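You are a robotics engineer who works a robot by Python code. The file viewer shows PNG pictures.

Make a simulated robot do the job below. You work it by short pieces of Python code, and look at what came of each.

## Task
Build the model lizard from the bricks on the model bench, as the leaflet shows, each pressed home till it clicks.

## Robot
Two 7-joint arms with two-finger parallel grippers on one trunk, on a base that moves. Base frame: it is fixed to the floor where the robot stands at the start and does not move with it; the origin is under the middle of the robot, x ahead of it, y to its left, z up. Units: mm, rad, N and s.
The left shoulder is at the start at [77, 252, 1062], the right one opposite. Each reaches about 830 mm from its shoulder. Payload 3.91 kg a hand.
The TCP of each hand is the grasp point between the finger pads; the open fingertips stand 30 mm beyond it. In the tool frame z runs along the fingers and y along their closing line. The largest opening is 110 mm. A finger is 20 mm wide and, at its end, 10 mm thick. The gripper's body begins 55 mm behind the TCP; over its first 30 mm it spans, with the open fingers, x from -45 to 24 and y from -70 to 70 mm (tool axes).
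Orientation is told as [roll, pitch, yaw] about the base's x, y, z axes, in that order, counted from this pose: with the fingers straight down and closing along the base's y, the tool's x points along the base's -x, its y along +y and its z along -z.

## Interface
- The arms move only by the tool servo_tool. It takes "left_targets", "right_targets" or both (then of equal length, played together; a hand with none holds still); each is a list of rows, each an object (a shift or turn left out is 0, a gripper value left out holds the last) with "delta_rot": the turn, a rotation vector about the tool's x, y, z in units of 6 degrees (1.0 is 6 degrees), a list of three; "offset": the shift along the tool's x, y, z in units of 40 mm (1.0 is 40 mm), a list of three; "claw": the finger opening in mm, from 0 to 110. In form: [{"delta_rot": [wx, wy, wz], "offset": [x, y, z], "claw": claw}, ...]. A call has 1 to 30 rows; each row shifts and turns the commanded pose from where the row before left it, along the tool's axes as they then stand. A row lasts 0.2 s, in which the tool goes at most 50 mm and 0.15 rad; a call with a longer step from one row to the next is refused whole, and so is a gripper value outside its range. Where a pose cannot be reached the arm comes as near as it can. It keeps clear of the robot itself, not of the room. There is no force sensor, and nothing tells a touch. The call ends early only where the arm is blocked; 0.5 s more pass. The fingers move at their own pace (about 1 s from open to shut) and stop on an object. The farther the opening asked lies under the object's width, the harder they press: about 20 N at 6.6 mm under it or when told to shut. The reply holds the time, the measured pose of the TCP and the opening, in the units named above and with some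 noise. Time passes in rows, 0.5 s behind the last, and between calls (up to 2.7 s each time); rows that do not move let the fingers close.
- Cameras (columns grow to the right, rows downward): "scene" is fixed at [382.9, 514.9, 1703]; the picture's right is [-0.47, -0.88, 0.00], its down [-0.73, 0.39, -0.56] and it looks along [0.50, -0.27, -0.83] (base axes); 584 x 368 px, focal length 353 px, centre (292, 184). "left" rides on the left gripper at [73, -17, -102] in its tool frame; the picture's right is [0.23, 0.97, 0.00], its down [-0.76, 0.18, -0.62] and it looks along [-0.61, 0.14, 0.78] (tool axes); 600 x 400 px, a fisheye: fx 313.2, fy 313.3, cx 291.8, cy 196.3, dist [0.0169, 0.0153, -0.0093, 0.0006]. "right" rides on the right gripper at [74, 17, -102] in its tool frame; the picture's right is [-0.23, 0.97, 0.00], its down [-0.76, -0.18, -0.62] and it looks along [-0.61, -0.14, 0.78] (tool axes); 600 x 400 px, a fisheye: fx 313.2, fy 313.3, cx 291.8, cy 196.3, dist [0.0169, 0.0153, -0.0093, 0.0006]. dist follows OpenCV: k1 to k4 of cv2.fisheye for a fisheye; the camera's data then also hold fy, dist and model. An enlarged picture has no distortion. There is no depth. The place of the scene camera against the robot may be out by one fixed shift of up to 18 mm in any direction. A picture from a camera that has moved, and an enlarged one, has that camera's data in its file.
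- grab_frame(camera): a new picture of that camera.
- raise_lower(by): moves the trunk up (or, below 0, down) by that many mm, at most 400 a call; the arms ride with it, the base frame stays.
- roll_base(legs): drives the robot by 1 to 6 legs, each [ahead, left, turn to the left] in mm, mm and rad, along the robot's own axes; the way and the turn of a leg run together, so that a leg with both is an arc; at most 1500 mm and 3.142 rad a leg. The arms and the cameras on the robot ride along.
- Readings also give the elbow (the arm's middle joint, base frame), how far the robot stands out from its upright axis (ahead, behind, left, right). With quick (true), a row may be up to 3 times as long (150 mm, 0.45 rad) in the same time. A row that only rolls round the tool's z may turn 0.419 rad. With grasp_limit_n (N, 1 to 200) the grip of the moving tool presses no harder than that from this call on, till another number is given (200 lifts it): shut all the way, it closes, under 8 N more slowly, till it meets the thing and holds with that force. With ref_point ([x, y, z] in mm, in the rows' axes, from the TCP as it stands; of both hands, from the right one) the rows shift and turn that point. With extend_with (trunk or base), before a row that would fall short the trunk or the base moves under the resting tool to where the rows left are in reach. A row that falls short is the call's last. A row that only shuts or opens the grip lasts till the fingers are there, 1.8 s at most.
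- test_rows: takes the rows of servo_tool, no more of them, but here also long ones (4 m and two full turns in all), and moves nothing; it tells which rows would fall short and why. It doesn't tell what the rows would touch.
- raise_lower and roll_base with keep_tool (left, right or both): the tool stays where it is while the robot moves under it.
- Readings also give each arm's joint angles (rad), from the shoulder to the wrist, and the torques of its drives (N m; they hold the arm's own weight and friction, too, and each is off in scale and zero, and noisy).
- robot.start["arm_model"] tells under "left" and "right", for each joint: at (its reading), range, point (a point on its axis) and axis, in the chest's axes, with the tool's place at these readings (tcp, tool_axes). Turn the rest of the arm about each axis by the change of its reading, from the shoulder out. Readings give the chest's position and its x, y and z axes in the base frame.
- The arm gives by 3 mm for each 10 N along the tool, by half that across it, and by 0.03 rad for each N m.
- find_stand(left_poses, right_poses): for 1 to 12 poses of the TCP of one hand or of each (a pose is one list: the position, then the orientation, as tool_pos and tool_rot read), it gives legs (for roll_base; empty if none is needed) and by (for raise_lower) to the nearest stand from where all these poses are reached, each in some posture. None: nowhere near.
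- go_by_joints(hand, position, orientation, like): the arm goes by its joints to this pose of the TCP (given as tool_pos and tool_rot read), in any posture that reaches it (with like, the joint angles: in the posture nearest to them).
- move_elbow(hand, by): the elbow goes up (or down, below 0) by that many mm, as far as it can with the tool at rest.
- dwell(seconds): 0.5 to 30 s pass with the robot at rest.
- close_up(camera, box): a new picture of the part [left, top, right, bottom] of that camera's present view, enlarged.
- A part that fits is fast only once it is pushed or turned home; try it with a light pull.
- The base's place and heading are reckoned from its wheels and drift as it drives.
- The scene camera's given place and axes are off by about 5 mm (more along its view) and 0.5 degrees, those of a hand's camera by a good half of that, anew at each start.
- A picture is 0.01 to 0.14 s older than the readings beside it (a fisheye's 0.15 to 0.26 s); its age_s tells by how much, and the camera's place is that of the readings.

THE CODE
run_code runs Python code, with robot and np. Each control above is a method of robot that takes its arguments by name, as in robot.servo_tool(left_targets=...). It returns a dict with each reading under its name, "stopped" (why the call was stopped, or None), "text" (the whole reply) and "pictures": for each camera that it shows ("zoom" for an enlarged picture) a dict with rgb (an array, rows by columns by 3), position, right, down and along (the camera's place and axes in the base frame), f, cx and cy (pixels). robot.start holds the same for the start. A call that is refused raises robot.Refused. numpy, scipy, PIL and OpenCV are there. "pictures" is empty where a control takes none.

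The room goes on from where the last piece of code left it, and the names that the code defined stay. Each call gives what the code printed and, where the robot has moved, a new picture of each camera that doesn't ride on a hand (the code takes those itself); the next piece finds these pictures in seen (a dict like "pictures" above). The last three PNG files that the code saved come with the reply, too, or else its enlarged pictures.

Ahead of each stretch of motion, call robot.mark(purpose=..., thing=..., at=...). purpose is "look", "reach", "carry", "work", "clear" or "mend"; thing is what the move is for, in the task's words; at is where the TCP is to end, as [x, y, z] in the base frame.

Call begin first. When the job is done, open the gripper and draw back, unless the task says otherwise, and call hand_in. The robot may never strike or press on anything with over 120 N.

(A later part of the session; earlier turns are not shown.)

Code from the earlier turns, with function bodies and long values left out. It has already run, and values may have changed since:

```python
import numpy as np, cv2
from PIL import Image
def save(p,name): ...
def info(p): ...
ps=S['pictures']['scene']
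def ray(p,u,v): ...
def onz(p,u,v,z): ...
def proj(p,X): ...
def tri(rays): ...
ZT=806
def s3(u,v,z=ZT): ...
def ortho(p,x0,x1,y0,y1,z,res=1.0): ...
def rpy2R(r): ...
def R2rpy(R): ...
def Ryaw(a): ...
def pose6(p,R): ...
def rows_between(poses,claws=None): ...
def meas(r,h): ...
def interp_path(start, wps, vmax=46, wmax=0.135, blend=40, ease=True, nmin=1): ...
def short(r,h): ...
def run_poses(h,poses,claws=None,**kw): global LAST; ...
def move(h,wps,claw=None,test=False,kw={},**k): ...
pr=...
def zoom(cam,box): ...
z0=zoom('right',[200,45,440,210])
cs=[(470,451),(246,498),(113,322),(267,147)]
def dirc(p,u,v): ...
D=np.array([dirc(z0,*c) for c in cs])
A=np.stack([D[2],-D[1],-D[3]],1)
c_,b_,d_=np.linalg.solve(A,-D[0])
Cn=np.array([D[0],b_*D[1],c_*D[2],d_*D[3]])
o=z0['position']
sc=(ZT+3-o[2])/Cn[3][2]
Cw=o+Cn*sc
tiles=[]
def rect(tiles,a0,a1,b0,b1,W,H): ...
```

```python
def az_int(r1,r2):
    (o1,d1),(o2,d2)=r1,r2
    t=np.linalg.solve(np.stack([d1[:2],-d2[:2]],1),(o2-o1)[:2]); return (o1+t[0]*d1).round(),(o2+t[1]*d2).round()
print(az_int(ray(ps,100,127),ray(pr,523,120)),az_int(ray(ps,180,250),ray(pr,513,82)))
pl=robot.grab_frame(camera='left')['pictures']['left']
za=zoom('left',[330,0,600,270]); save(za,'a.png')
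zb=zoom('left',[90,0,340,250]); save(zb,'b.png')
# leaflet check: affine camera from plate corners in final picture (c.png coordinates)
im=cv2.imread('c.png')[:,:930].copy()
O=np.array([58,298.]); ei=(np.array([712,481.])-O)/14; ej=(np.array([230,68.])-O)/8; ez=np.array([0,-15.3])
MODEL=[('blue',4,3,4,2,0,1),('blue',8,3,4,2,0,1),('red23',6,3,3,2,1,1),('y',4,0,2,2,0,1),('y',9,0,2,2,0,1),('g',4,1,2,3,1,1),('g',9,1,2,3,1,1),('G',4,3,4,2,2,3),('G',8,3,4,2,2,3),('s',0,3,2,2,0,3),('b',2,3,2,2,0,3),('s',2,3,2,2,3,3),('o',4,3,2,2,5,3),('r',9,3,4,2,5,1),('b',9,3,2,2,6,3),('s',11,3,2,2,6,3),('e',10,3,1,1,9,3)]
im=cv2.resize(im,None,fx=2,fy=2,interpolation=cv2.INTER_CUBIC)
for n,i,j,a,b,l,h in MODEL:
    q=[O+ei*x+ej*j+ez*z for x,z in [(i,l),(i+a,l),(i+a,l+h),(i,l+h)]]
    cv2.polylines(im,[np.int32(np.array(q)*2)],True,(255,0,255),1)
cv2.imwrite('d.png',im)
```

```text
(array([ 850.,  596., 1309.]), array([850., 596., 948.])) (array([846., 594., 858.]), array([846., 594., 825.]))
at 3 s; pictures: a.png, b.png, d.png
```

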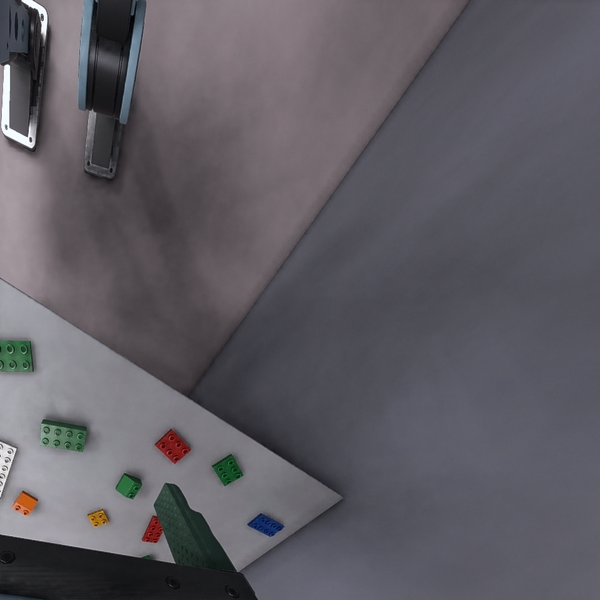

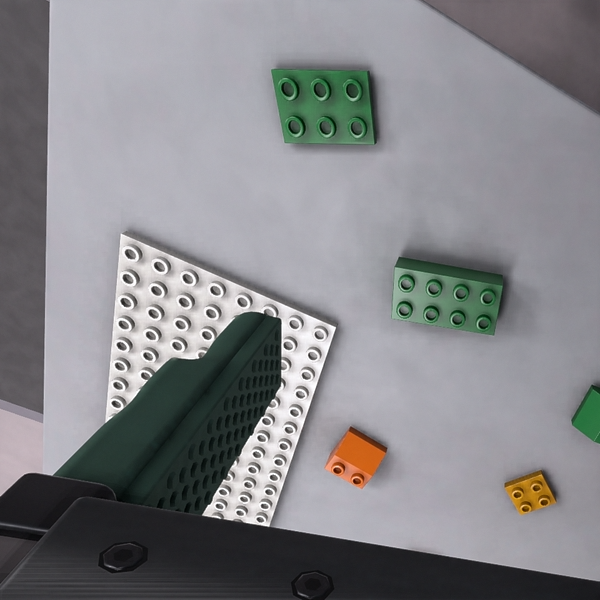

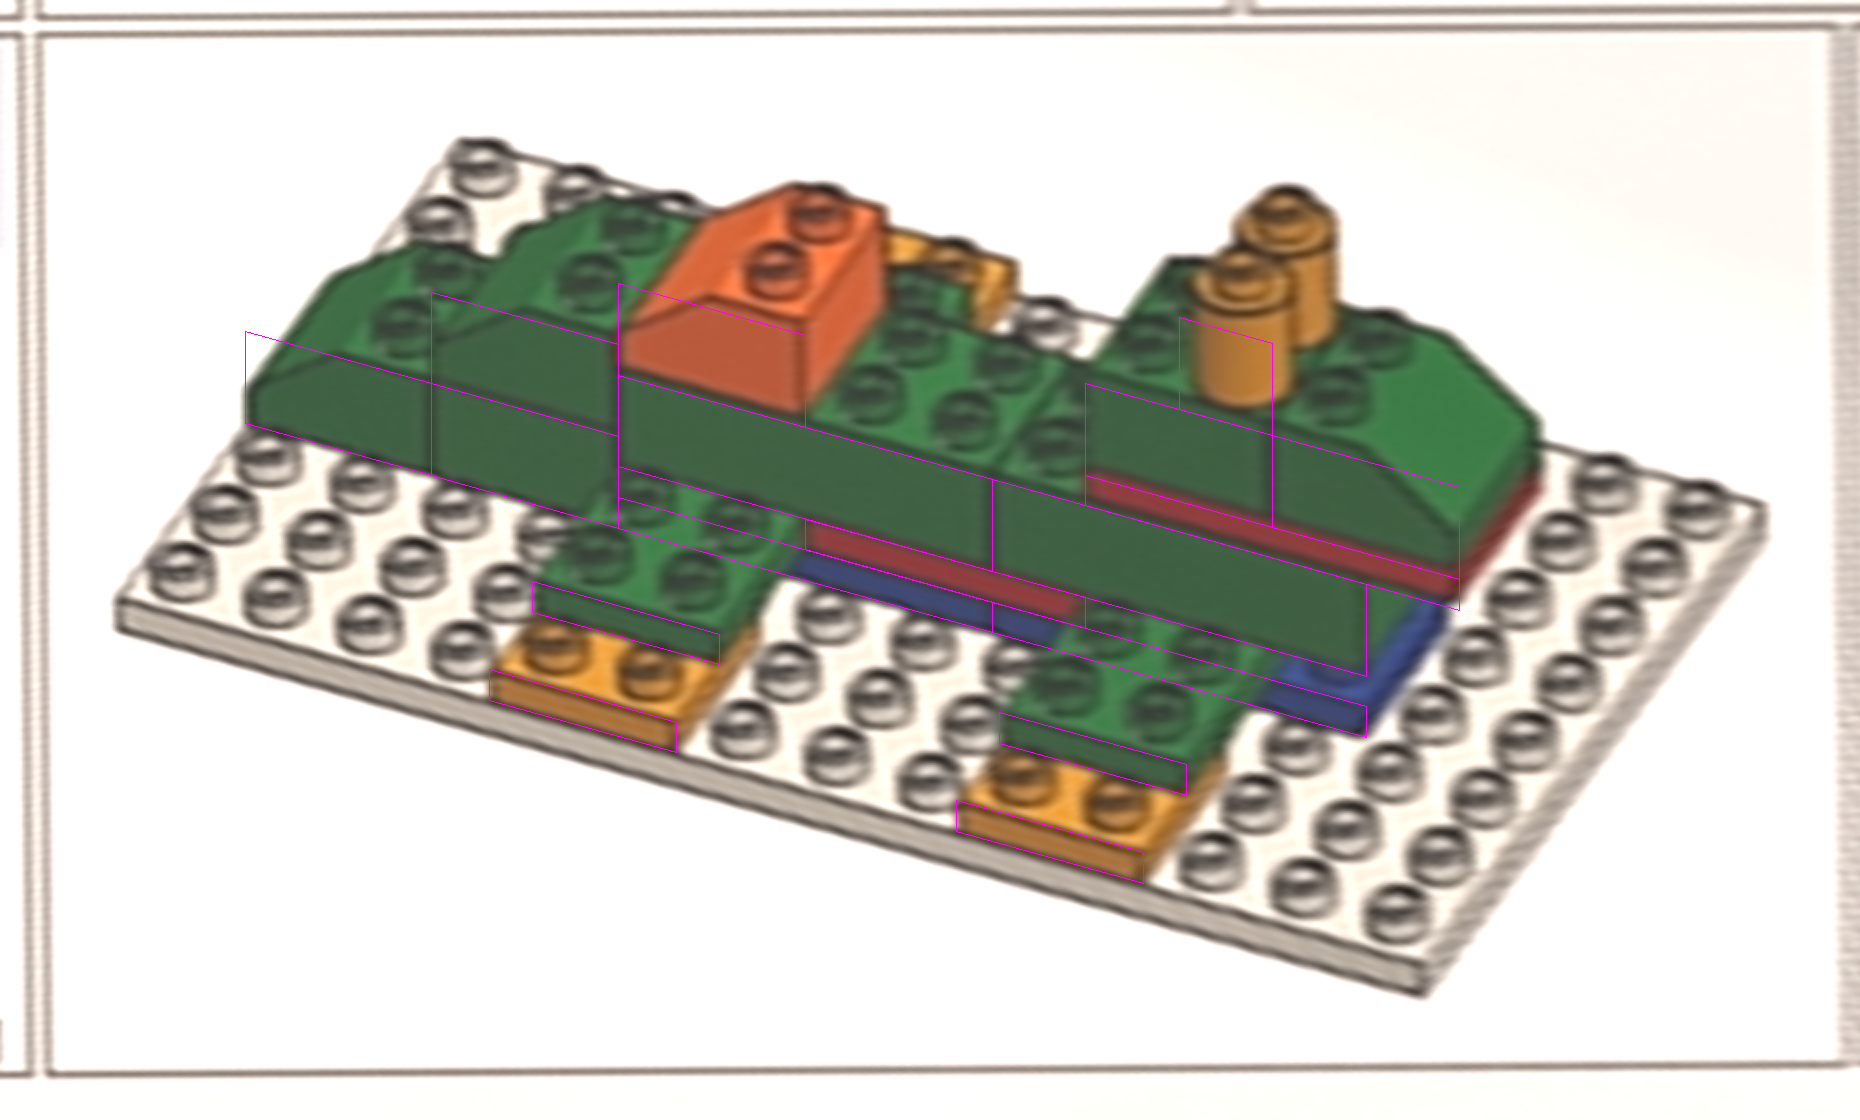

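```python
c0=np.array([400,-47.]); ab=np.radians(-13.8); eu=np.array([np.cos(ab),np.sin(ab)]); ev=np.array([-np.sin(ab),np.cos(ab)])
def uv_(X): X=np.array(X)[:2]-c0; return np.array([X@eu,X@ev]).round()
for q in [(190,395),(330,197),(468,0)]:
    X=onz(za,*q,0); print('wallfloor',X.round(),uv_(X))
for q in [(343,497),(240,573),(0,278)]:
    X=onz(za,*q,ZT); print('bench',X.round(),uv_(X))
for q in [(100,178),(22,150)]:
    X=onz(za,*q,0); print('foot',X.round())
print(uv_([850,596]))
zc=zoom('left',[150,0,600,400]); save(zc,'a.png')
zd=zoom('scene',[340,160,500,368]); save(zd,'b.png')
ze=zoom('right',[400,0,600,200]); save(ze,'c2.png')
```

```text
wallfloor [576. 664.   0.] [  2. 733.]
wallfloor [-19. 806.   0.] [-610.  729.]
wallfloor [-324.  876.    0.] [-923.  724.]
bench [574. 664. 806.] [ -1. 732.]
bench [809. 618. 806.] [238. 743.]
bench [424.  55. 806.] [ -1. 105.]
foot [106. 120.   0.]
foot [ 109. -106.    0.]
[284. 732.]
at 3 s; pictures: a.png, b.png, c2.png
```

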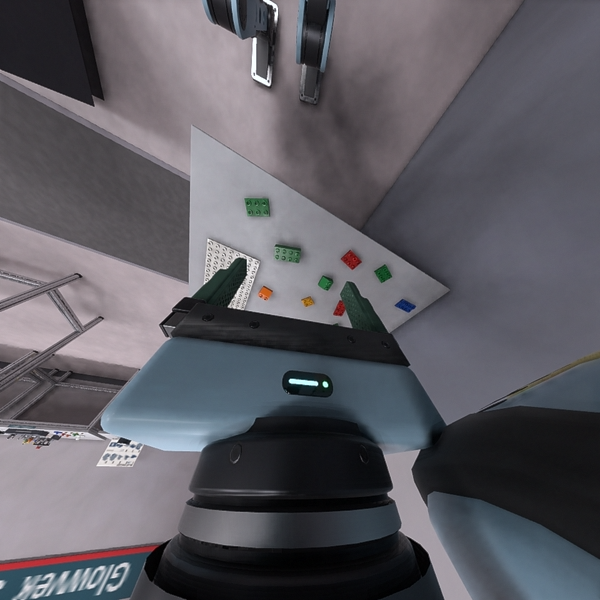

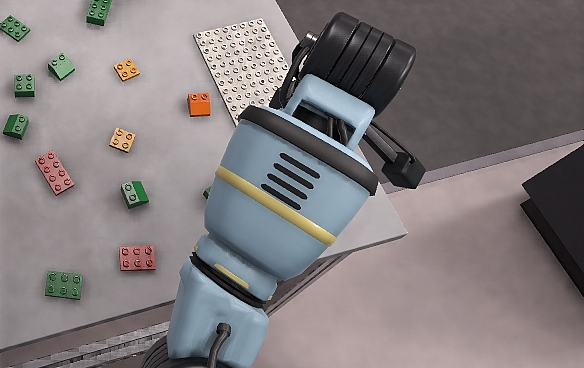

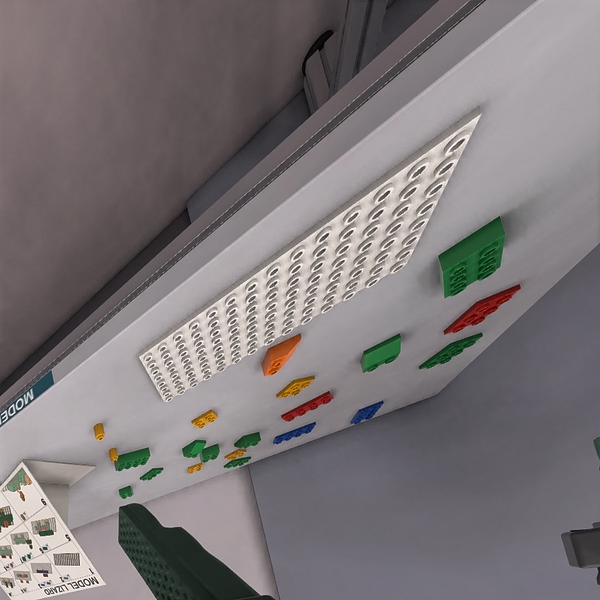

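```python
def mosaic(tiles,X,H,W):
    acc=np.zeros((H,W,3)); ws=np.zeros((H,W))
    for t in tiles:
        hh,ww=t['rgb'].shape[:2]
        uv=proj(t,X).astype(np.float32); u=uv[:,0].reshape(H,W); v=uv[:,1].reshape(H,W)
        w=np.clip(np.minimum(np.minimum(u,ww-1-u),np.minimum(v,hh-1-v))/20,0,1)
        acc+=cv2.remap(np.asarray(t['rgb']),u,v,cv2.INTER_CUBIC)*w[...,None]; ws+=w
    return np.clip(acc/np.maximum(ws,1e-6)[...,None],0,255).astype(np.uint8)
def orthom(tiles,x0,x1,y0,y1,z,res):
    xs=np.arange(x1,x0,-res); ys=np.arange(y1,y0,-res); X,Y=np.meshgrid(xs,ys,indexing='ij')
    return mosaic(tiles,np.stack([X.ravel(),Y.ravel(),np.full(X.size,z)],1),*X.shape)
stiles=[zoom('scene',[x,y,x+97,y+61]) for y in (140,187,234,280) for x in (190,265,335)]
print(info(stiles[0]))
Image.fromarray(orthom(stiles,500,1140,-140,640,816,0.5)).save('o.png')
```

```text
{'position': array([ 382.9,  514.9, 1703. ]), 'right': array([-0.4706, -0.8824,  0.    ]), 'down': array([-0.729 ,  0.3888, -0.5633]), 'along': array([ 0.4971, -0.2651, -0.8262]), 'f': 2126.1, 'cx': 614.1, 'cy': 265.3, 'age_s': 0.115}
at 3 s; pictures: o.png
```

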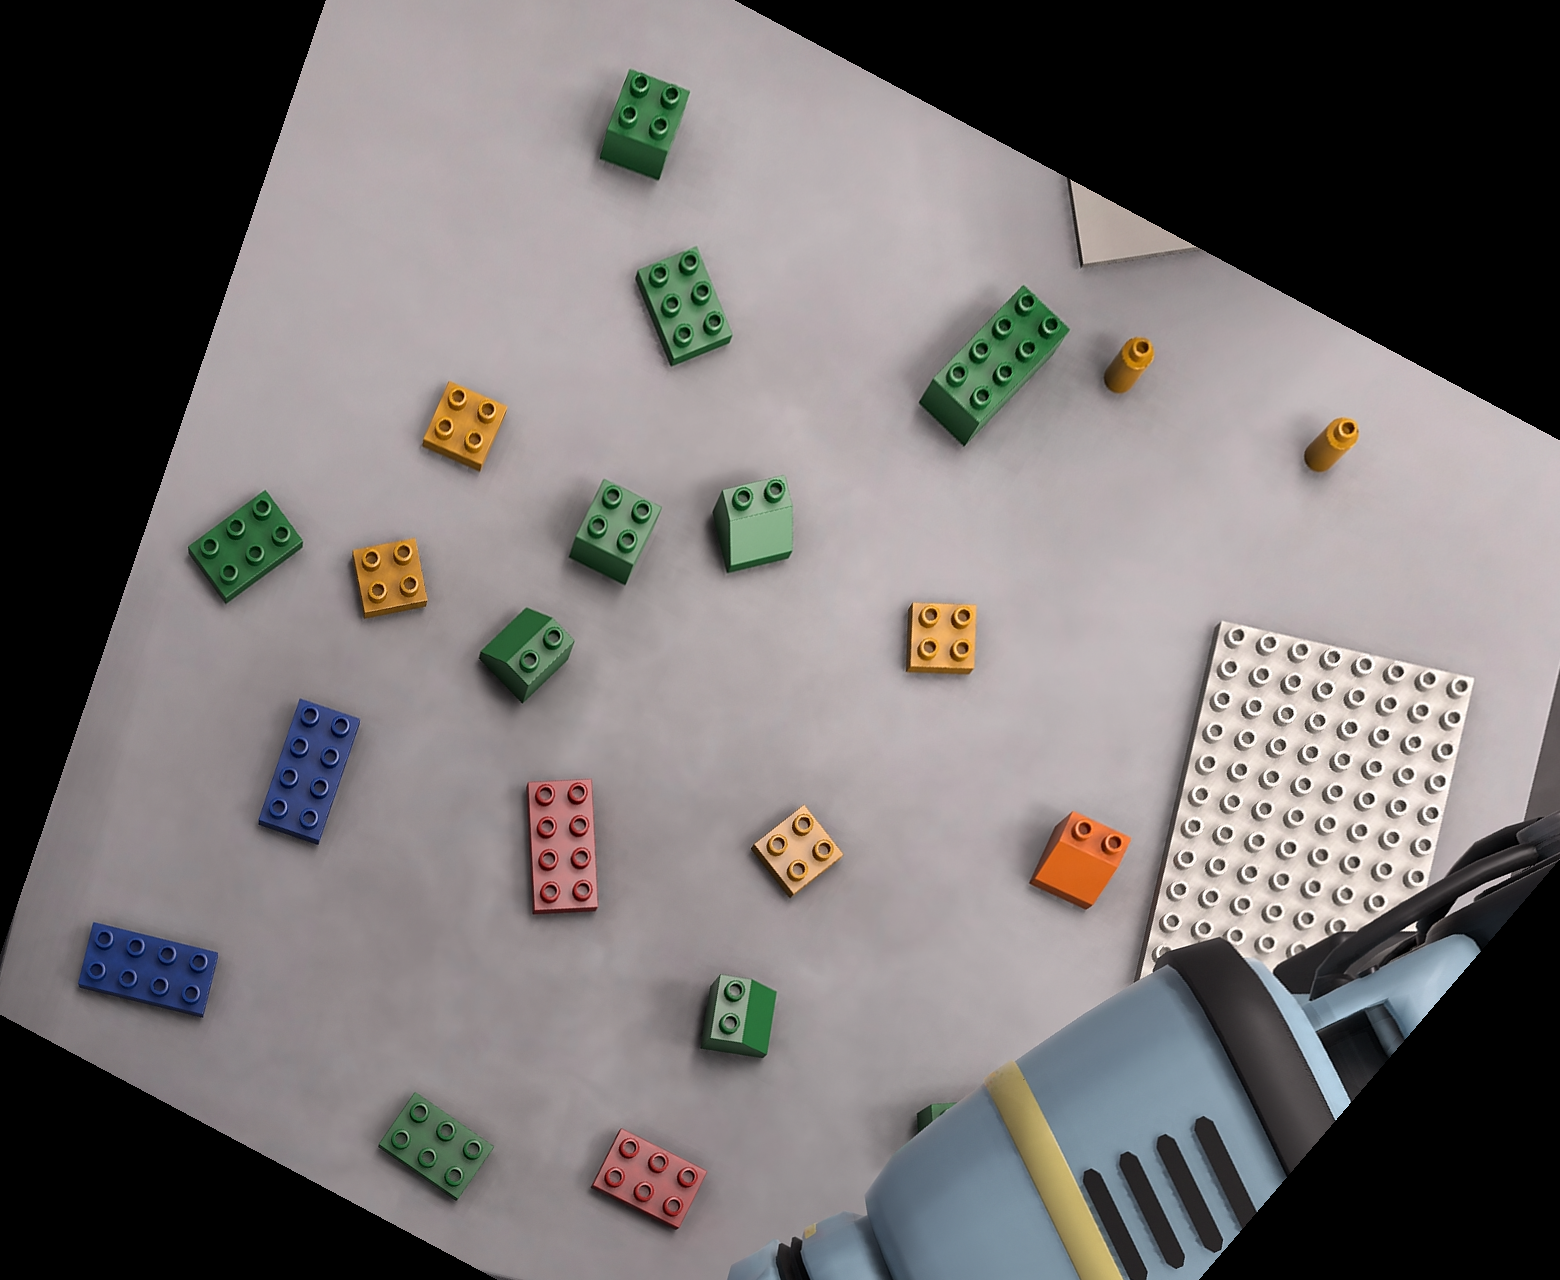

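```python
def zat(cam,p,X,half=45):
    u,v=proj(p,X)[0]; W,H=(584,368) if cam=='scene' else (600,400)
    hx,hy=(half,half*368/584) if cam=='scene' else (half,half)
    u=np.clip(u,hx,W-hx); v=np.clip(v,hy,H-hy)
    return zoom(cam,[u-hx,v-hy,u+hx,v+hy])
a=zoom('left',[105,65,195,155]); b=zoom('left',[220,50,310,140]); c=zoom('left',[170,135,260,225]); d=zoom('left',[165,0,255,90]); e=zoom('left',[300,115,390,205]); f=zoom('left',[350,70,440,160])
Image.fromarray(np.vstack([np.hstack([a['rgb'],b['rgb'],c['rgb']]),np.hstack([d['rgb'],e['rgb'],f['rgb']])])).save('a.png')
print([t['f'] for t in (a,b,c,d,e,f)])
LT0=[a,b,c,d,e,f]
```

```text
[1507.2, 1824.7, 1924.0, 1469.3, 1969.2, 1710.8]
at 3 s; pictures: a.png
```

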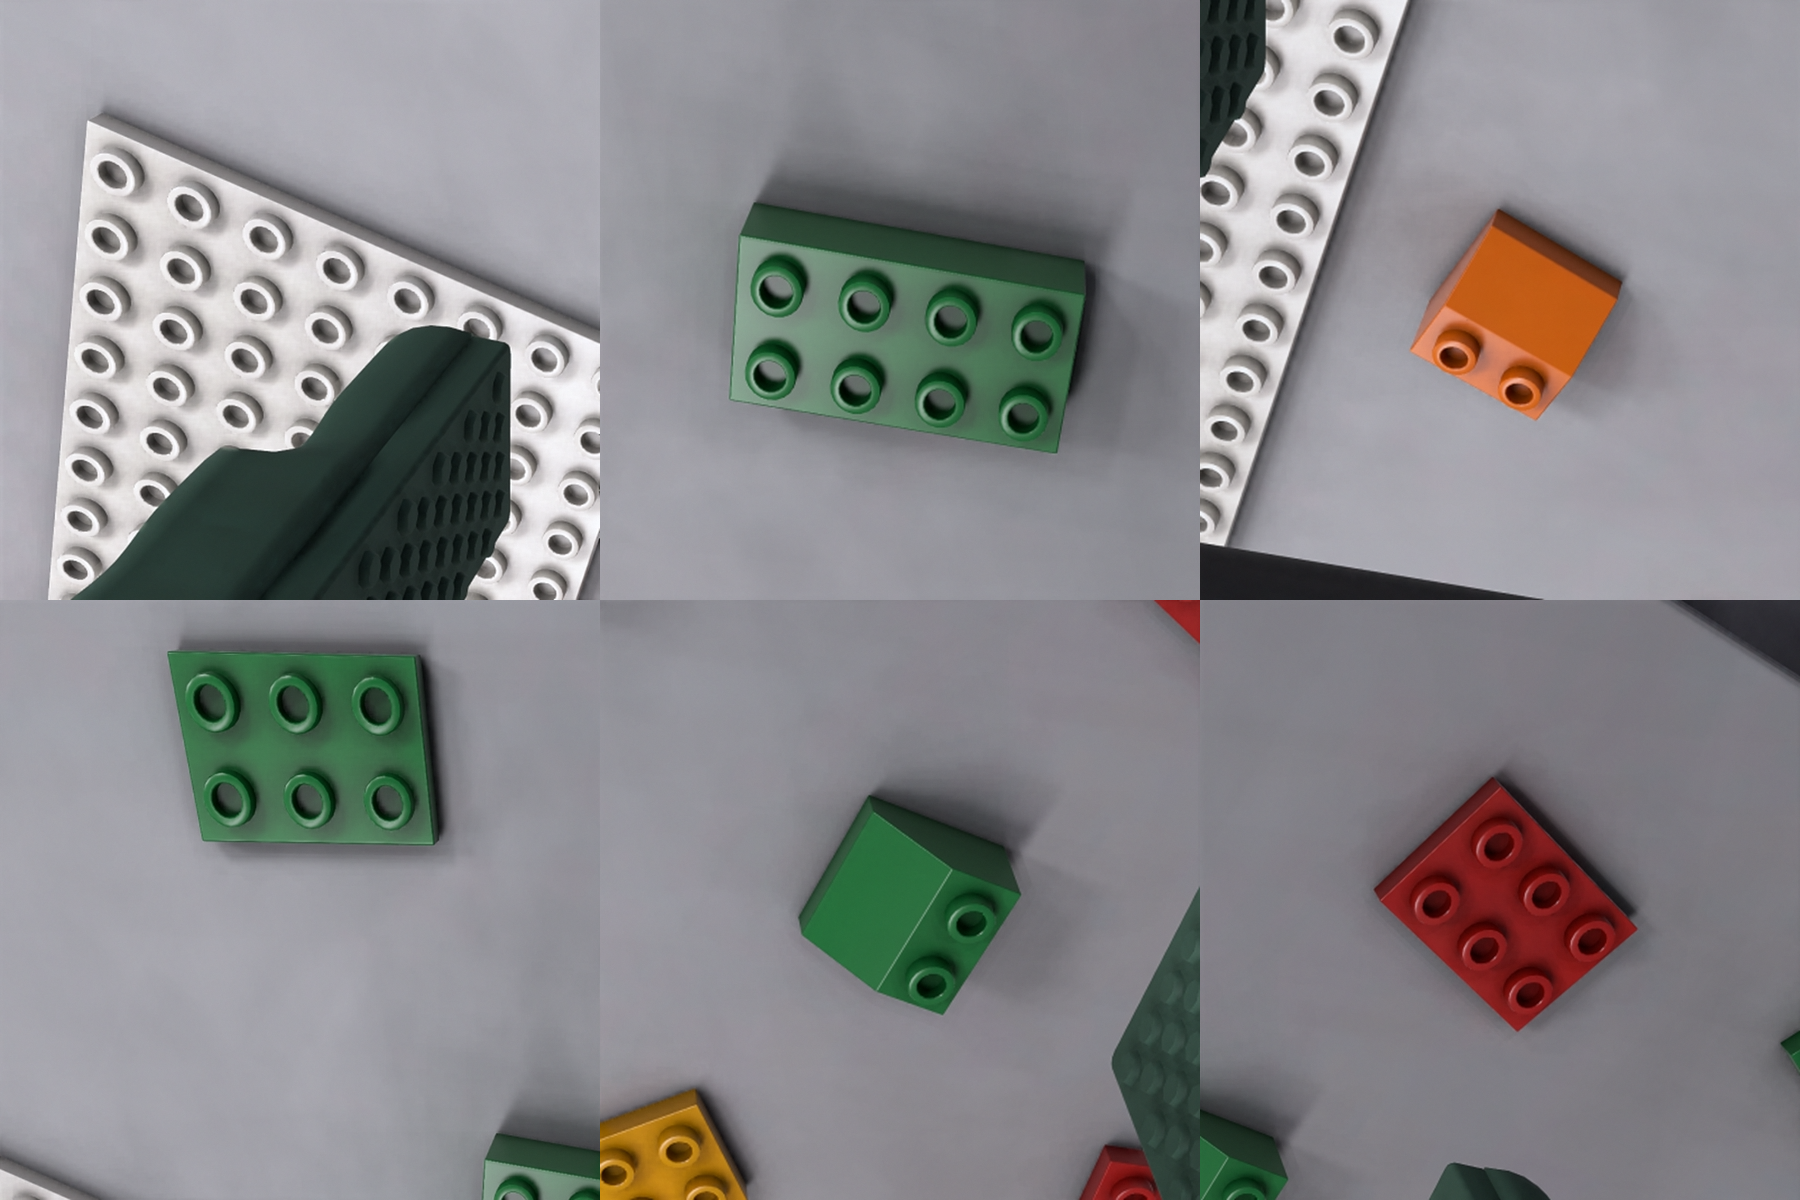

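```python
src = r'''
import numpy as np, cv2
from scipy.spatial.transform import Rotation as Rot
from scipy.ndimage import map_coordinates, gaussian_filter
DIM=dict(P=16.0,gap=0.1,HP=6.4,HB=19.2,SH=3.6,SR=4.8,HR=3.1,lip=8.0,flat=16.0,HBASE=6.4,ER=7.9)
def T_(p,R):
    T=np.eye(4); T[:3,:3]=R; T[:3,3]=p; return T
def Rz(a): return Rot.from_rotvec([0,0,a]).as_matrix()
def Txyz(x,y,z,a=0): return T_([x,y,z],Rz(a))
def tp(T,X): return np.asarray(X,float)@T[:3,:3].T+T[:3,3]
def inv(T): return T_(-T[:3,:3].T@T[:3,3],T[:3,:3].T)
def desc(T):
    e=np.degrees(Rot.from_matrix(T[:3,:3]).as_euler('xyz')); return f"p={np.round(T[:3,3],2)} rpy={np.round(e,2)}"
def geom(kind,D=None):
    # kind: (type,nx,ny); slope falls toward -x
    D=D or DIM; t,nx,ny=kind; P=D['P']; hx=nx*P/2-D['gap']; hy=ny*P/2-D['gap']
    H={'plate':D['HP'],'base':D['HBASE']}.get(t,D['HB'])
    studs=np.array([[(i-(nx-1)/2)*P,(j-(ny-1)/2)*P] for i in range(nx) for j in range(ny) if t!='slope' or i==nx-1])
    if t=='slope': prof=[(-hx,0),(hx,0),(hx,H),(hx+D['gap']-D['flat'],H),(-hx,D['lip'])]
    elif t=='round': prof=None
    else: prof=[(-hx,0),(hx,0),(hx,H),(-hx,H)]
    return dict(prof=prof,hy=hy,hx=hx,H=H,studs=studs,t=t,D=D)
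def planes(g):
    N=[[0,1,0],[0,-1,0]]; d=[g['hy'],g['hy']]; pr=g['prof']
    for a,b in zip(pr,pr[1:]+pr[:1]):
        n=np.array([b[1]-a[1],0,-(b[0]-a[0])],float); n/=np.linalg.norm(n); N.append(n); d.append(n@[a[0],0,a[1]])
    return np.array(N,float),np.array(d)
def hit_convex(N,d,X,C,eps=0.05):
    V=C-X; L=np.linalg.norm(V,axis=1,keepdims=True); V=V/L
    num=(d-eps)-X@N.T; den=V@N.T
    with np.errstate(divide='ignore',invalid='ignore'): t=num/den
    lo=np.where(den<0,t,-1e9).max(1); hi=np.where(den>0,t,1e9).min(1)
    return (np.maximum(lo,0)<np.minimum(hi,L[:,0]))
def hit_cyl(cen,r,z0,z1,X,C,eps=0.05):
    V=C-X; out=np.zeros(len(X),bool)
    with np.errstate(divide='ignore',invalid='ignore'):
        ta=(z0+eps-X[:,2])/V[:,2]; tb=(z1-eps-X[:,2])/V[:,2]
    lo=np.maximum(np.minimum(ta,tb),0); hi=np.minimum(np.maximum(ta,tb),1); ok=lo<hi
    if not ok.any(): return out
    Xo=X[ok,None,:2]-cen[None]; Vo=V[ok,None,:2]
    t=np.clip(-(Xo*Vo).sum(2)/np.maximum((Vo*Vo).sum(2),1e-9),lo[ok,None],hi[ok,None])
    out[ok]=(np.linalg.norm(Xo+t[...,None]*Vo,axis=2)<r-eps).any(1); return out
def hit_part(g,X,C,eps=0.05):
    D=g['D']
    h=hit_cyl(np.zeros((1,2)),D['ER'],0,g['H'],X,C,eps) if g['prof'] is None else hit_convex(*planes(g),X,C,eps)
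    return h|hit_cyl(g['studs'],D['SR'],g['H'],g['H']+D['SH'],X,C,eps)
def edges(g,C,step=1.0,nc=24):
    # labels: 0 top edges,1 upright,2 bottom,3 stud top far,4 stud top near,5 hole near,6 hole far,7 stud foot
    X=[];Tn=[];lab=[]; D=g['D']
    def line(a,b,l,n):
        a=np.array(a,float); b=np.array(b,float); s=(np.arange(n)+1)/(n+1)
        X.append(a+s[:,None]*(b-a)); Tn.append(np.tile((b-a)/np.linalg.norm(b-a),(n,1))); lab.append(np.full(n,l))
    def circ(c,r,z,lf,ln,n):
        a=(np.arange(n)+.5)*2*np.pi/n; u=np.stack([np.cos(a),np.sin(a),0*a],1)
        near=(u[:,:2]@(C[:2]-c))>0
        X.append(u*r+[c[0],c[1],z]); Tn.append(np.stack([-np.sin(a),np.cos(a),0*a],1)); lab.append(np.where(near,ln,lf))
    if g['prof'] is None:
        circ(np.zeros(2),D['ER'],g['H'],0,0,48); circ(np.zeros(2),D['ER'],0,2,2,48)
        a0=np.arctan2(C[1],C[0]); da=np.arccos(min(1,D['ER']/max(np.hypot(C[0],C[1]),1e-6)))
        for s in (-1,1):
            q=D['ER']*np.array([np.cos(a0+s*da),np.sin(a0+s*da)]); line([*q,0],[*q,g['H']],1,16)
    else:
        pr=g['prof']; hy=g['hy']
        for k,(a,b) in enumerate(zip(pr,pr[1:]+pr[:1])):
            l=2 if k==0 else (1 if abs(a[0]-b[0])<1e-6 else 0)
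            n=int(round((2*g['hx'] if l!=1 and g['t']!='slope' else (30 if k==0 else (16 if l!=1 else 6)))/step/4))*4 if l!=1 else (12 if g['t'] in('brick','slope') else 4)
            for y in (-hy,hy): line([a[0],y,a[1]],[b[0],y,b[1]],l,n)
            line([a[0],-hy,a[1]],[a[0],hy,a[1]],2 if a[1]==0 else 0,int(round(2*hy/step/4))*4)
    for c in g['studs']:
        circ(c,D['SR'],g['H']+D['SH'],3,4,nc); circ(c,D['HR'],g['H']+D['SH'],6,5,nc*2//3); circ(c,D['SR'],g['H'],7,7,nc)
    return np.vstack(X),np.vstack(Tn),np.concatenate(lab)
def pproj(p,X):
    X=X-np.asarray(p['position']); A=np.stack([p['right'],p['down'],p['along']],1); c=X@A
    z=np.maximum(c[:,2],1e-3)
    return np.stack([p['cx']+p['f']*c[:,0]/z,p['cy']+p['f']*c[:,1]/z],1)
def prep(t,s):
    k=('_g',s)
    if k not in t:
        I=np.sqrt(np.asarray(t['rgb'],np.float32)+8)*16; I=cv2.GaussianBlur(I,(0,0),s)
        t[k]=(cv2.Sobel(I,cv2.CV_32F,1,0,ksize=3)/8,cv2.Sobel(I,cv2.CV_32F,0,1,ksize=3)/8)
    return t[k]
def samp(t,s,uv,n):
    gx,gy=prep(t,s); u=uv[...,0].astype(np.float32); v=uv[...,1].astype(np.float32)
    a=cv2.remap(gx,u,v,cv2.INTER_LINEAR); b=cv2.remap(gy,u,v,cv2.INTER_LINEAR)
    return np.linalg.norm(a*n[:,0,None,None]+b*n[:,1,None,None],axis=2)
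def visible(t,g,T,occ,labs,step=1.0,nc=24,keep=None,margin=6):
    Cw=np.asarray(t['position'],float); C=tp(inv(T),Cw); X,Tn,lab=edges(g,C,step,nc)
    idx=np.where(np.isin(lab,labs))[0]
    uv=pproj(t,tp(T,X[idx])); H,W=t['rgb'].shape[:2]
    idx=idx[(uv[:,0]>margin)&(uv[:,0]<W-1-margin)&(uv[:,1]>margin)&(uv[:,1]<H-1-margin)]
    if keep is not None and len(idx): idx=idx[keep(X[idx])]
    if len(idx): idx=idx[~hit_part(g,X[idx],C)]
    for o in occ:
        if not len(idx): break
        Xw=tp(T,X[idx])
        if callable(o): idx=idx[~o(Xw,Cw)]
        else:
            Ti=inv(o[1]); idx=idx[~hit_part(o[0],tp(Ti,Xw),tp(Ti,Cw),eps=o[2] if len(o)>2 else -0.3)]
    return idx,X[idx],Tn[idx],lab[idx]
def normals(t,Xw,Tw):
    a=pproj(t,Xw); d=pproj(t,Xw+0.05*Tw)-a; d/=np.maximum(np.linalg.norm(d,axis=1,keepdims=True),1e-9)
    return a,np.stack([-d[:,1],d[:,0]],1)
def search(t,Xw,Tw,rmm,s=1.0):
    a,n=normals(t,Xw,Tw); ppm=np.median(np.linalg.norm(pproj(t,Xw+np.asarray(t['right']))-a,axis=1))
    r=max(2.5,rmm*ppm); ks=np.arange(-np.ceil(r),np.ceil(r)+.01,0.5)
    G=samp(t,s,a[:,None]+ks[None,:,None]*n[:,None],n)
    pk=(G[:,1:-1]>=G[:,:-2])&(G[:,1:-1]>=G[:,2:])
    sc=np.where(pk,G[:,1:-1]*np.exp(-.5*(ks[1:-1]/(r*.7))**2),0); k=sc.argmax(1)+1; ii=np.arange(len(a))
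    g0,g1,g2=G[ii,k-1],G[ii,k],G[ii,k+1]; off=ks[k]+0.5*np.clip(.5*(g0-g2)/np.minimum(g0-2*g1+g2,-1e-6),-1,1)
    w=np.clip((g1*s-1.2)/4,0,1)*(sc.max(1)>0)
    return a+off[:,None]*n,n,w,ppm
LABS=(0,1,2,3,4,5,6)
def coarse(tiles,g,T,occ=(),rng=6,st=0.75,yaws=(0,),labs=(0,3,4,5,6),keep=None,zs=(0,)):
    best=(-1,T); ds=np.arange(-rng,rng+.01,st); DX,DY=[m.ravel() for m in np.meshgrid(ds,ds)]
    for a in yaws:
      for dz in zs:
        T1=T@Txyz(0,0,dz,a); tot=np.zeros(len(DX)); cnt=0
        for t in tiles:
            _,X,Tn,_=visible(t,g,T1,occ,labs,2.0,12,keep)
            if len(X)<5: continue
            if len(X)>900: k=np.random.default_rng(0).choice(len(X),900,replace=False); X=X[k]; Tn=Tn[k]
            Xw=tp(T1,X); a0,n=normals(t,Xw,Tn@T1[:3,:3].T)
            jx=pproj(t,Xw+T[:3,0])-a0; jy=pproj(t,Xw+T[:3,1])-a0
            s=float(np.clip(round(np.median(np.linalg.norm(jx,axis=1))*st*.45),1,4))
            G=samp(t,s,a0[:,None]+DX[None,:,None]*jx[:,None]+DY[None,:,None]*jy[:,None],n)
            tot+=np.minimum(G*s,8).sum(0); cnt+=len(X)
        k=tot.argmax()
        if cnt and tot[k]/cnt>best[0]: best=(tot[k]/cnt,T@Txyz(DX[k],DY[k],dz,a))
    return best[1]
def fitmulti(tiles,items,T,occ=(),dof=(1,1,1,0,0,1),rs=(1.0,.7,.5,.35,.3),labs=LABS,piv=None,prior=None):
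    # items: list of (g,Trel,keep); all ride on T
    dof=np.array(dof,bool); piv=np.zeros(3) if piv is None else np.asarray(piv,float); Tst=T.copy()
    for r in rs:
        J=[];E=[];W=[]
        for t in tiles:
            for k,(g,Tr,keep) in enumerate(items):
                oc=list(occ)+[(g2,T@T2) for k2,(g2,T2,_) in enumerate(items) if k2!=k]
                _,X,Tn,lab=visible(t,g,T@Tr,oc,labs,keep=keep)
                if len(X)<3: continue
                X=tp(Tr,X); Tn=Tn@Tr[:3,:3].T
                Xw=tp(T,X); q,n,w,ppm=search(t,Xw,Tn@T[:3,:3].T,r); a=pproj(t,Xw)
                j=[((pproj(t,tp(T,X+.01*e))-a)*n).sum(1)/.01 for e in np.eye(3)]+[((pproj(t,tp(T,X+1e-4*np.cross(e,X-piv)))-a)*n).sum(1)/1e-4 for e in np.eye(3)]
                J.append(np.stack(j,1)/ppm); E.append(((q-a)*n).sum(1)/ppm); W.append(w)
        J=np.vstack(J)[:,dof]; E=np.concatenate(E); W=np.concatenate(W); x=np.zeros(dof.sum())
        reg=np.diag(np.array([1e-2,1e-2,1e-2,3,3,3])[dof])
        for _ in range(6):
            e=E-J@x; ww=W/(1+(e/(r*.4))**2); A=J.T@(J*ww[:,None])+reg; x=np.linalg.solve(A,J.T@(ww*E))
        d=np.zeros(6); d[dof]=x; Rr=Rot.from_rotvec(d[3:]).as_matrix()
        T=T@T_(d[:3]+piv-Rr@piv,Rr)
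    e=E-J@x; inl=(np.abs(e)<0.2)&(W>0.2)
    return T,dict(n=len(e),inl=round(float(inl.mean()),2),rms=round(float(np.sqrt((e[inl]**2).mean())),3))
def fit(tiles,g,T,occ=(),keep=None,**k): return fitmulti(tiles,[(g,np.eye(4),keep)],T,occ,**k)
def draw(t,objs,occ=(),sc=2,labs=(0,1,2,3,4,5,6)):
    im=cv2.resize(np.asarray(t['rgb']),None,fx=sc,fy=sc,interpolation=cv2.INTER_CUBIC)
    for k,(g,T,col) in enumerate(objs):
        _,X,_,_=visible(t,g,T,list(occ)+[(a,b) for j,(a,b,_) in enumerate(objs) if j!=k],labs,margin=0)
        for u,v in (pproj(t,tp(T,X))+.5)*sc-.5: cv2.circle(im,(int(round(u*8)),int(round(v*8))),7,col,-1,cv2.LINE_AA,3)
    return im
'''
open('vis.py','w').write(src); exec(src)
gB=geom(('base',14,8))
Tpl=Txyz(706,-7,803,np.radians(-13))
# initial plate pose from its near corner studs in the left camera
A_=onz(LT0[0],113,173,813); B_=onz(LT0[0],546,357,813); print(A_,B_,np.linalg.norm(A_-B_)/6)
d=(B_-A_)[:2]; yaw=np.arctan2(d[1],d[0])-np.pi/2; print(np.degrees(yaw))
Tpl=T_(A_-Rz(yaw)@[-104,-56,10],Rz(yaw))
Tpl,q=fit([LT0[0],LT0[2]],gB,Tpl,rs=(1.5,1.5,1,.7,.5,.35,.3)); print(desc(Tpl),q)
Image.fromarray(np.hstack([draw(LT0[0],[(gB,Tpl,(255,0,0))]),draw(LT0[2],[(gB,Tpl,(255,0,0))])[:,:600]])).save('a.png')
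```

```text
[592.79249499 -38.19182055 813.        ] [615.09626002  58.0309016  813.        ] 16.46230559017376
-13.050302653880212
p=[707.85  -8.63 801.48] rpy=[  0.     0.   -13.37] {'n': 3261, 'inl': 0.22, 'rms': 0.094}
at 3 s; pictures: a.png
```

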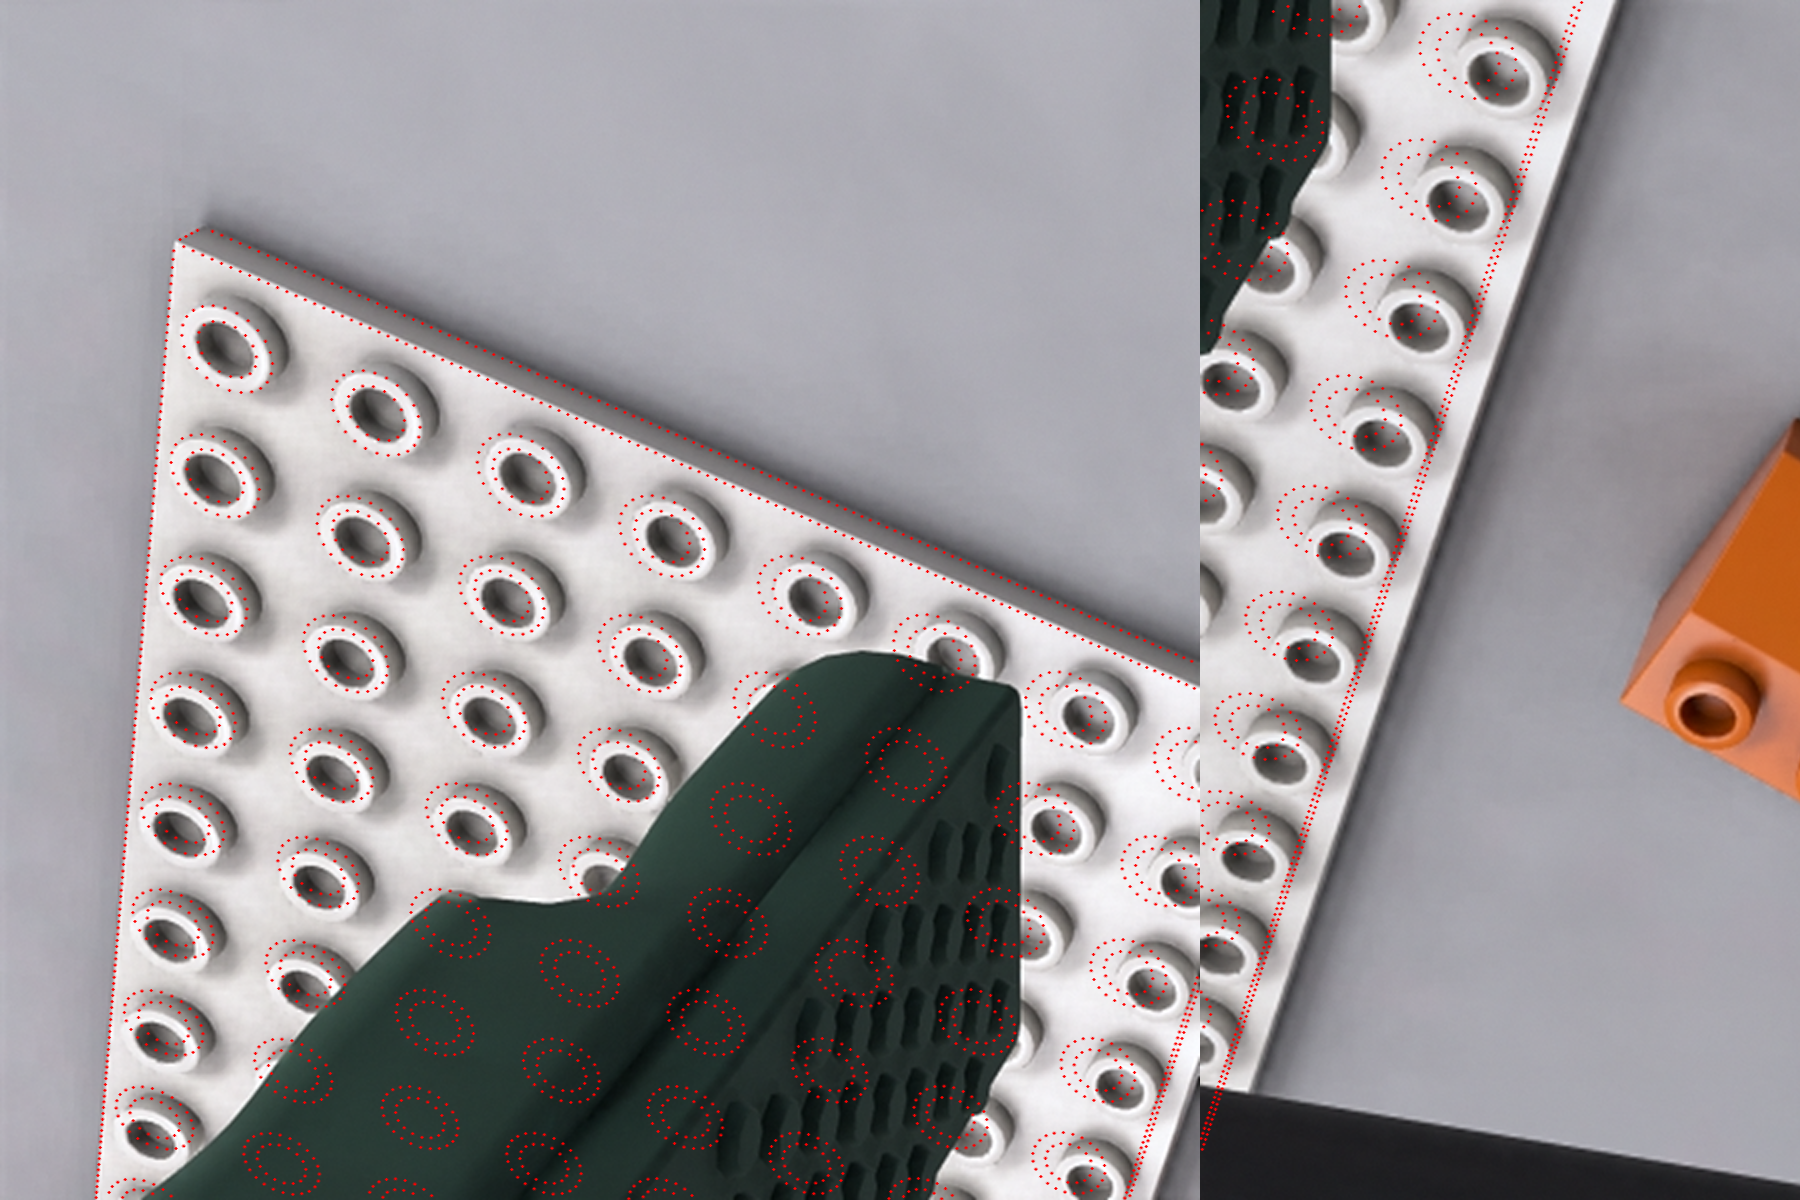

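```python
s_=16.48/16
for k in DIM: DIM[k]*=s_
gB=geom(('base',14,8))
Tpl=T_(A_-Rz(yaw)@(np.array([-104,-56,10])*s_),Rz(yaw))
TplL,q=fit([LT0[0],LT0[2]],gB,Tpl,rs=(1.5,1.5,1,.7,.5,.35,.3),dof=(1,1,1,1,1,1)); print('L',desc(TplL),q)
sp=[t for t in stiles]
T1=coarse(sp,gB,Tpl,rng=7); TplS,q=fit(sp,gB,T1,rs=(1.5,1.5,1,.7,.5,.5),dof=(1,1,1,1,1,1)); print('S',desc(TplS),q)
# parts: kind, stud-top centre pixel in the ortho map, yaw of own +x (deg; slopes fall toward -x)
def opx(u,v,z):
    X=np.array([1140-v*.5,640-u*.5,816.]); o=np.array(ps['position']); return o+(X-o)*(z-o[2])/(816-o[2])
def ang(a,b): return np.arctan2(-(b[0]-a[0]),-(b[1]-a[1]))
PARTS={}
ZB=TplS[2,3]
def addp(n,kind,a,b,c=None):
    g=geom(kind); z=ZB+g['H']+DIM['SH']
    if kind[0]=='slope':   # a,b the two studs, a->b along own +y
        yw=ang(a,b)-np.pi/2; P=(opx(*a,z)+opx(*b,z))/2-Rz(yw)@[DIM['P']/2,0,0]
    elif kind[0]=='round': yw=0; P=opx(*a,z)
    else:                  # a->b along own +x, c diagonal to a
        yw=ang(a,b); P=(opx(*a,z)+opx(*c,z))/2
    PARTS[n]=dict(kind=kind,T=Txyz(P[0],P[1],ZB,yw))
addp('blue1',('plate',4,2),(201,961),(104,938),(96,970))
addp('blue2',('plate',4,2),(278,807),(309,714),(341,725))
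addp('red23',('plate',3,2),(688,1175),(629,1147),(614,1176))
addp('red24',('plate',4,2),(550,891),(545,794),(578,792))
addp('gp3',('plate',3,2),(473,1149),(419,1111),(401,1138))
addp('gp2',('plate',3,2),(209,546),(262,507),(281,534))
addp('gp1',('plate',3,2),(683,334),(659,272),(689,261))
addp('y1',('plate',2,2),(929,648),(930,615),(963,616))
addp('y2',('plate',2,2),(444,427),(457,397),(488,409))
addp('y3',('plate',2,2),(377,591),(371,558),(404,552))
addp('y4',('plate',2,2),(797,869),(823,848),(802,823))
addp('g24a',('brick',4,2),(957,372),(1025,301),(1049,325))
addp('g22a',('brick',2,2),(597,524),(611,495),(641,509))
addp('g22b',('brick',2,2),(628,113),(640,83),(671,94))
addp('gs1',('slope',2,2),(775,489),(743,495))
addp('gs2',('slope',2,2),(529,659),(553,636))
addp('gs3',('slope',2,2),(735,989),(729,1022))
addp('os',('slope',2,2),(1113,842),(1082,828))
addp('eye1',('round',1,1),(1142,347),None)
addp('eye2',('round',1,1),(1347,427),None)
ims=[]
def best_tile(tiles,X):
    return max(tiles,key=lambda t:min(*pproj(t,X[None])[0],*(np.array(t['rgb'].shape[1::-1])-pproj(t,X[None])[0])))
def crop(t,objs,X,half=60,sc=2,occ=()):
    im=draw(t,objs,occ,sc=sc); u,v=(pproj(t,np.array(X)[None])[0]*sc).astype(int); h=int(half*sc)
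    im=cv2.copyMakeBorder(im,h,h,h,h,cv2.BORDER_CONSTANT); return im[v:v+2*h,u:u+2*h]
for n,p in PARTS.items():
    g=geom(p['kind']); t=best_tile(stiles,p['T'][:3,3])
    T,q=fit([t],g,p['T'],dof=(1,1,0,0,0,int(p['kind'][0]!='round')),rs=(1.2,1,.7,.5)); p['T']=T; print(n,desc(T),q)
    ims.append(crop(t,[(g,T,(255,0,255))],T[:3,3]+[0,0,10],90,2))
Image.fromarray(np.vstack([np.hstack(ims[i:i+5]) for i in range(0,20,5)])).save('a.png')
```

```text
L p=[711.83  -7.78 801.12] rpy=[  0.14  -0.26 -13.25] {'n': 3215, 'inl': 0.42, 'rms': 0.096}
S p=[703.31  -6.29 810.35] rpy=[ -0.47   1.06 -13.32] {'n': 7028, 'inl': 0.2, 'rms': 0.107}
blue1 p=[656.3  566.19 810.35] rpy=[ 0.    0.   76.28] {'n': 620, 'inl': 0.42, 'rms': 0.101}
blue2 p=[755.78 485.22 810.35] rpy=[  0.     0.   -18.88] {'n': 620, 'inl': 0.42, 'rms': 0.116}
red23 p=[551.2  315.5  810.35] rpy=[ 0.    0.   63.73] {'n': 492, 'inl': 0.3, 'rms': 0.11}
red24 p=[718.08 358.67 810.35] rpy=[0.   0.   2.73] {'n': 620, 'inl': 0.23, 'rms': 0.098}
gp3 p=[567.63 422.05 810.35] rpy=[ 0.    0.   54.75] {'n': 492, 'inl': 0.36, 'rms': 0.118}
gp2 p=[868.42 517.18 810.35] rpy=[  0.     0.   -53.71] {'n': 479, 'inl': 0.36, 'rms': 0.103}
gp1 p=[989.09 297.56 810.35] rpy=[ 0.    0.   22.11] {'n': 492, 'inl': 0.4, 'rms': 0.081}
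y1 p=[822.47 168.39 810.35] rpy=[ 0.    0.   -2.12] {'n': 364, 'inl': 0.49, 'rms': 0.097}
y2 p=[928.81 407.46 810.35] rpy=[  0.     0.   -23.55] {'n': 364, 'inl': 0.4, 'rms': 0.106}
y3 p=[852.65 445.36 810.35] rpy=[ 0.    0.   11.18] {'n': 364, 'inl': 0.32, 'rms': 0.116}
y4 p=[715.82 241.11 810.35] rpy=[  0.    0.  -51.4] {'n': 364, 'inl': 0.35, 'rms': 0.115}
g24a p=[954.73 145.09 810.35] rpy=[  0.     0.   -44.02] {'n': 644, 'inl': 0.37, 'rms': 0.102}
g22a p=[871.95 333.52 810.35] rpy=[  0.     0.   -26.14] {'n': 388, 'inl': 0.28, 'rms': 0.108}
g22b p=[1074.57  319.03  810.35] rpy=[  0.     0.   -19.83] {'n': 388, 'inl': 0.3, 'rms': 0.105}
gs1 p=[875.88 263.53 810.35] rpy=[ 0.    0.   14.31] {'n': 340, 'inl': 0.31, 'rms': 0.118}
gs2 p=[813.85 377.83 810.35] rpy=[   0.      0.   -135.56] {'n': 340, 'inl': 0.37, 'rms': 0.116}
gs3 p=[631.2  270.82 810.35] rpy=[ 0.    0.   81.03] {'n': 340, 'inl': 0.41, 'rms': 0.095}
os p=[707.95 102.13 810.35] rpy=[  0.     0.   -25.22] {'n': 340, 'inl': 0.33, 'rms': 0.103}
eye1 p=[955.34  77.95 810.35] rpy=[0. 0. 0.] {'n': 146, 'inl': 0.2, 'rms': 0.105}
eye2 p=[915.67 -22.71 810.35] rpy=[0. 0. 0.] {'n': 146, 'inl': 0.28, 'rms': 0.131}
at 3 s; pictures: a.png
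```

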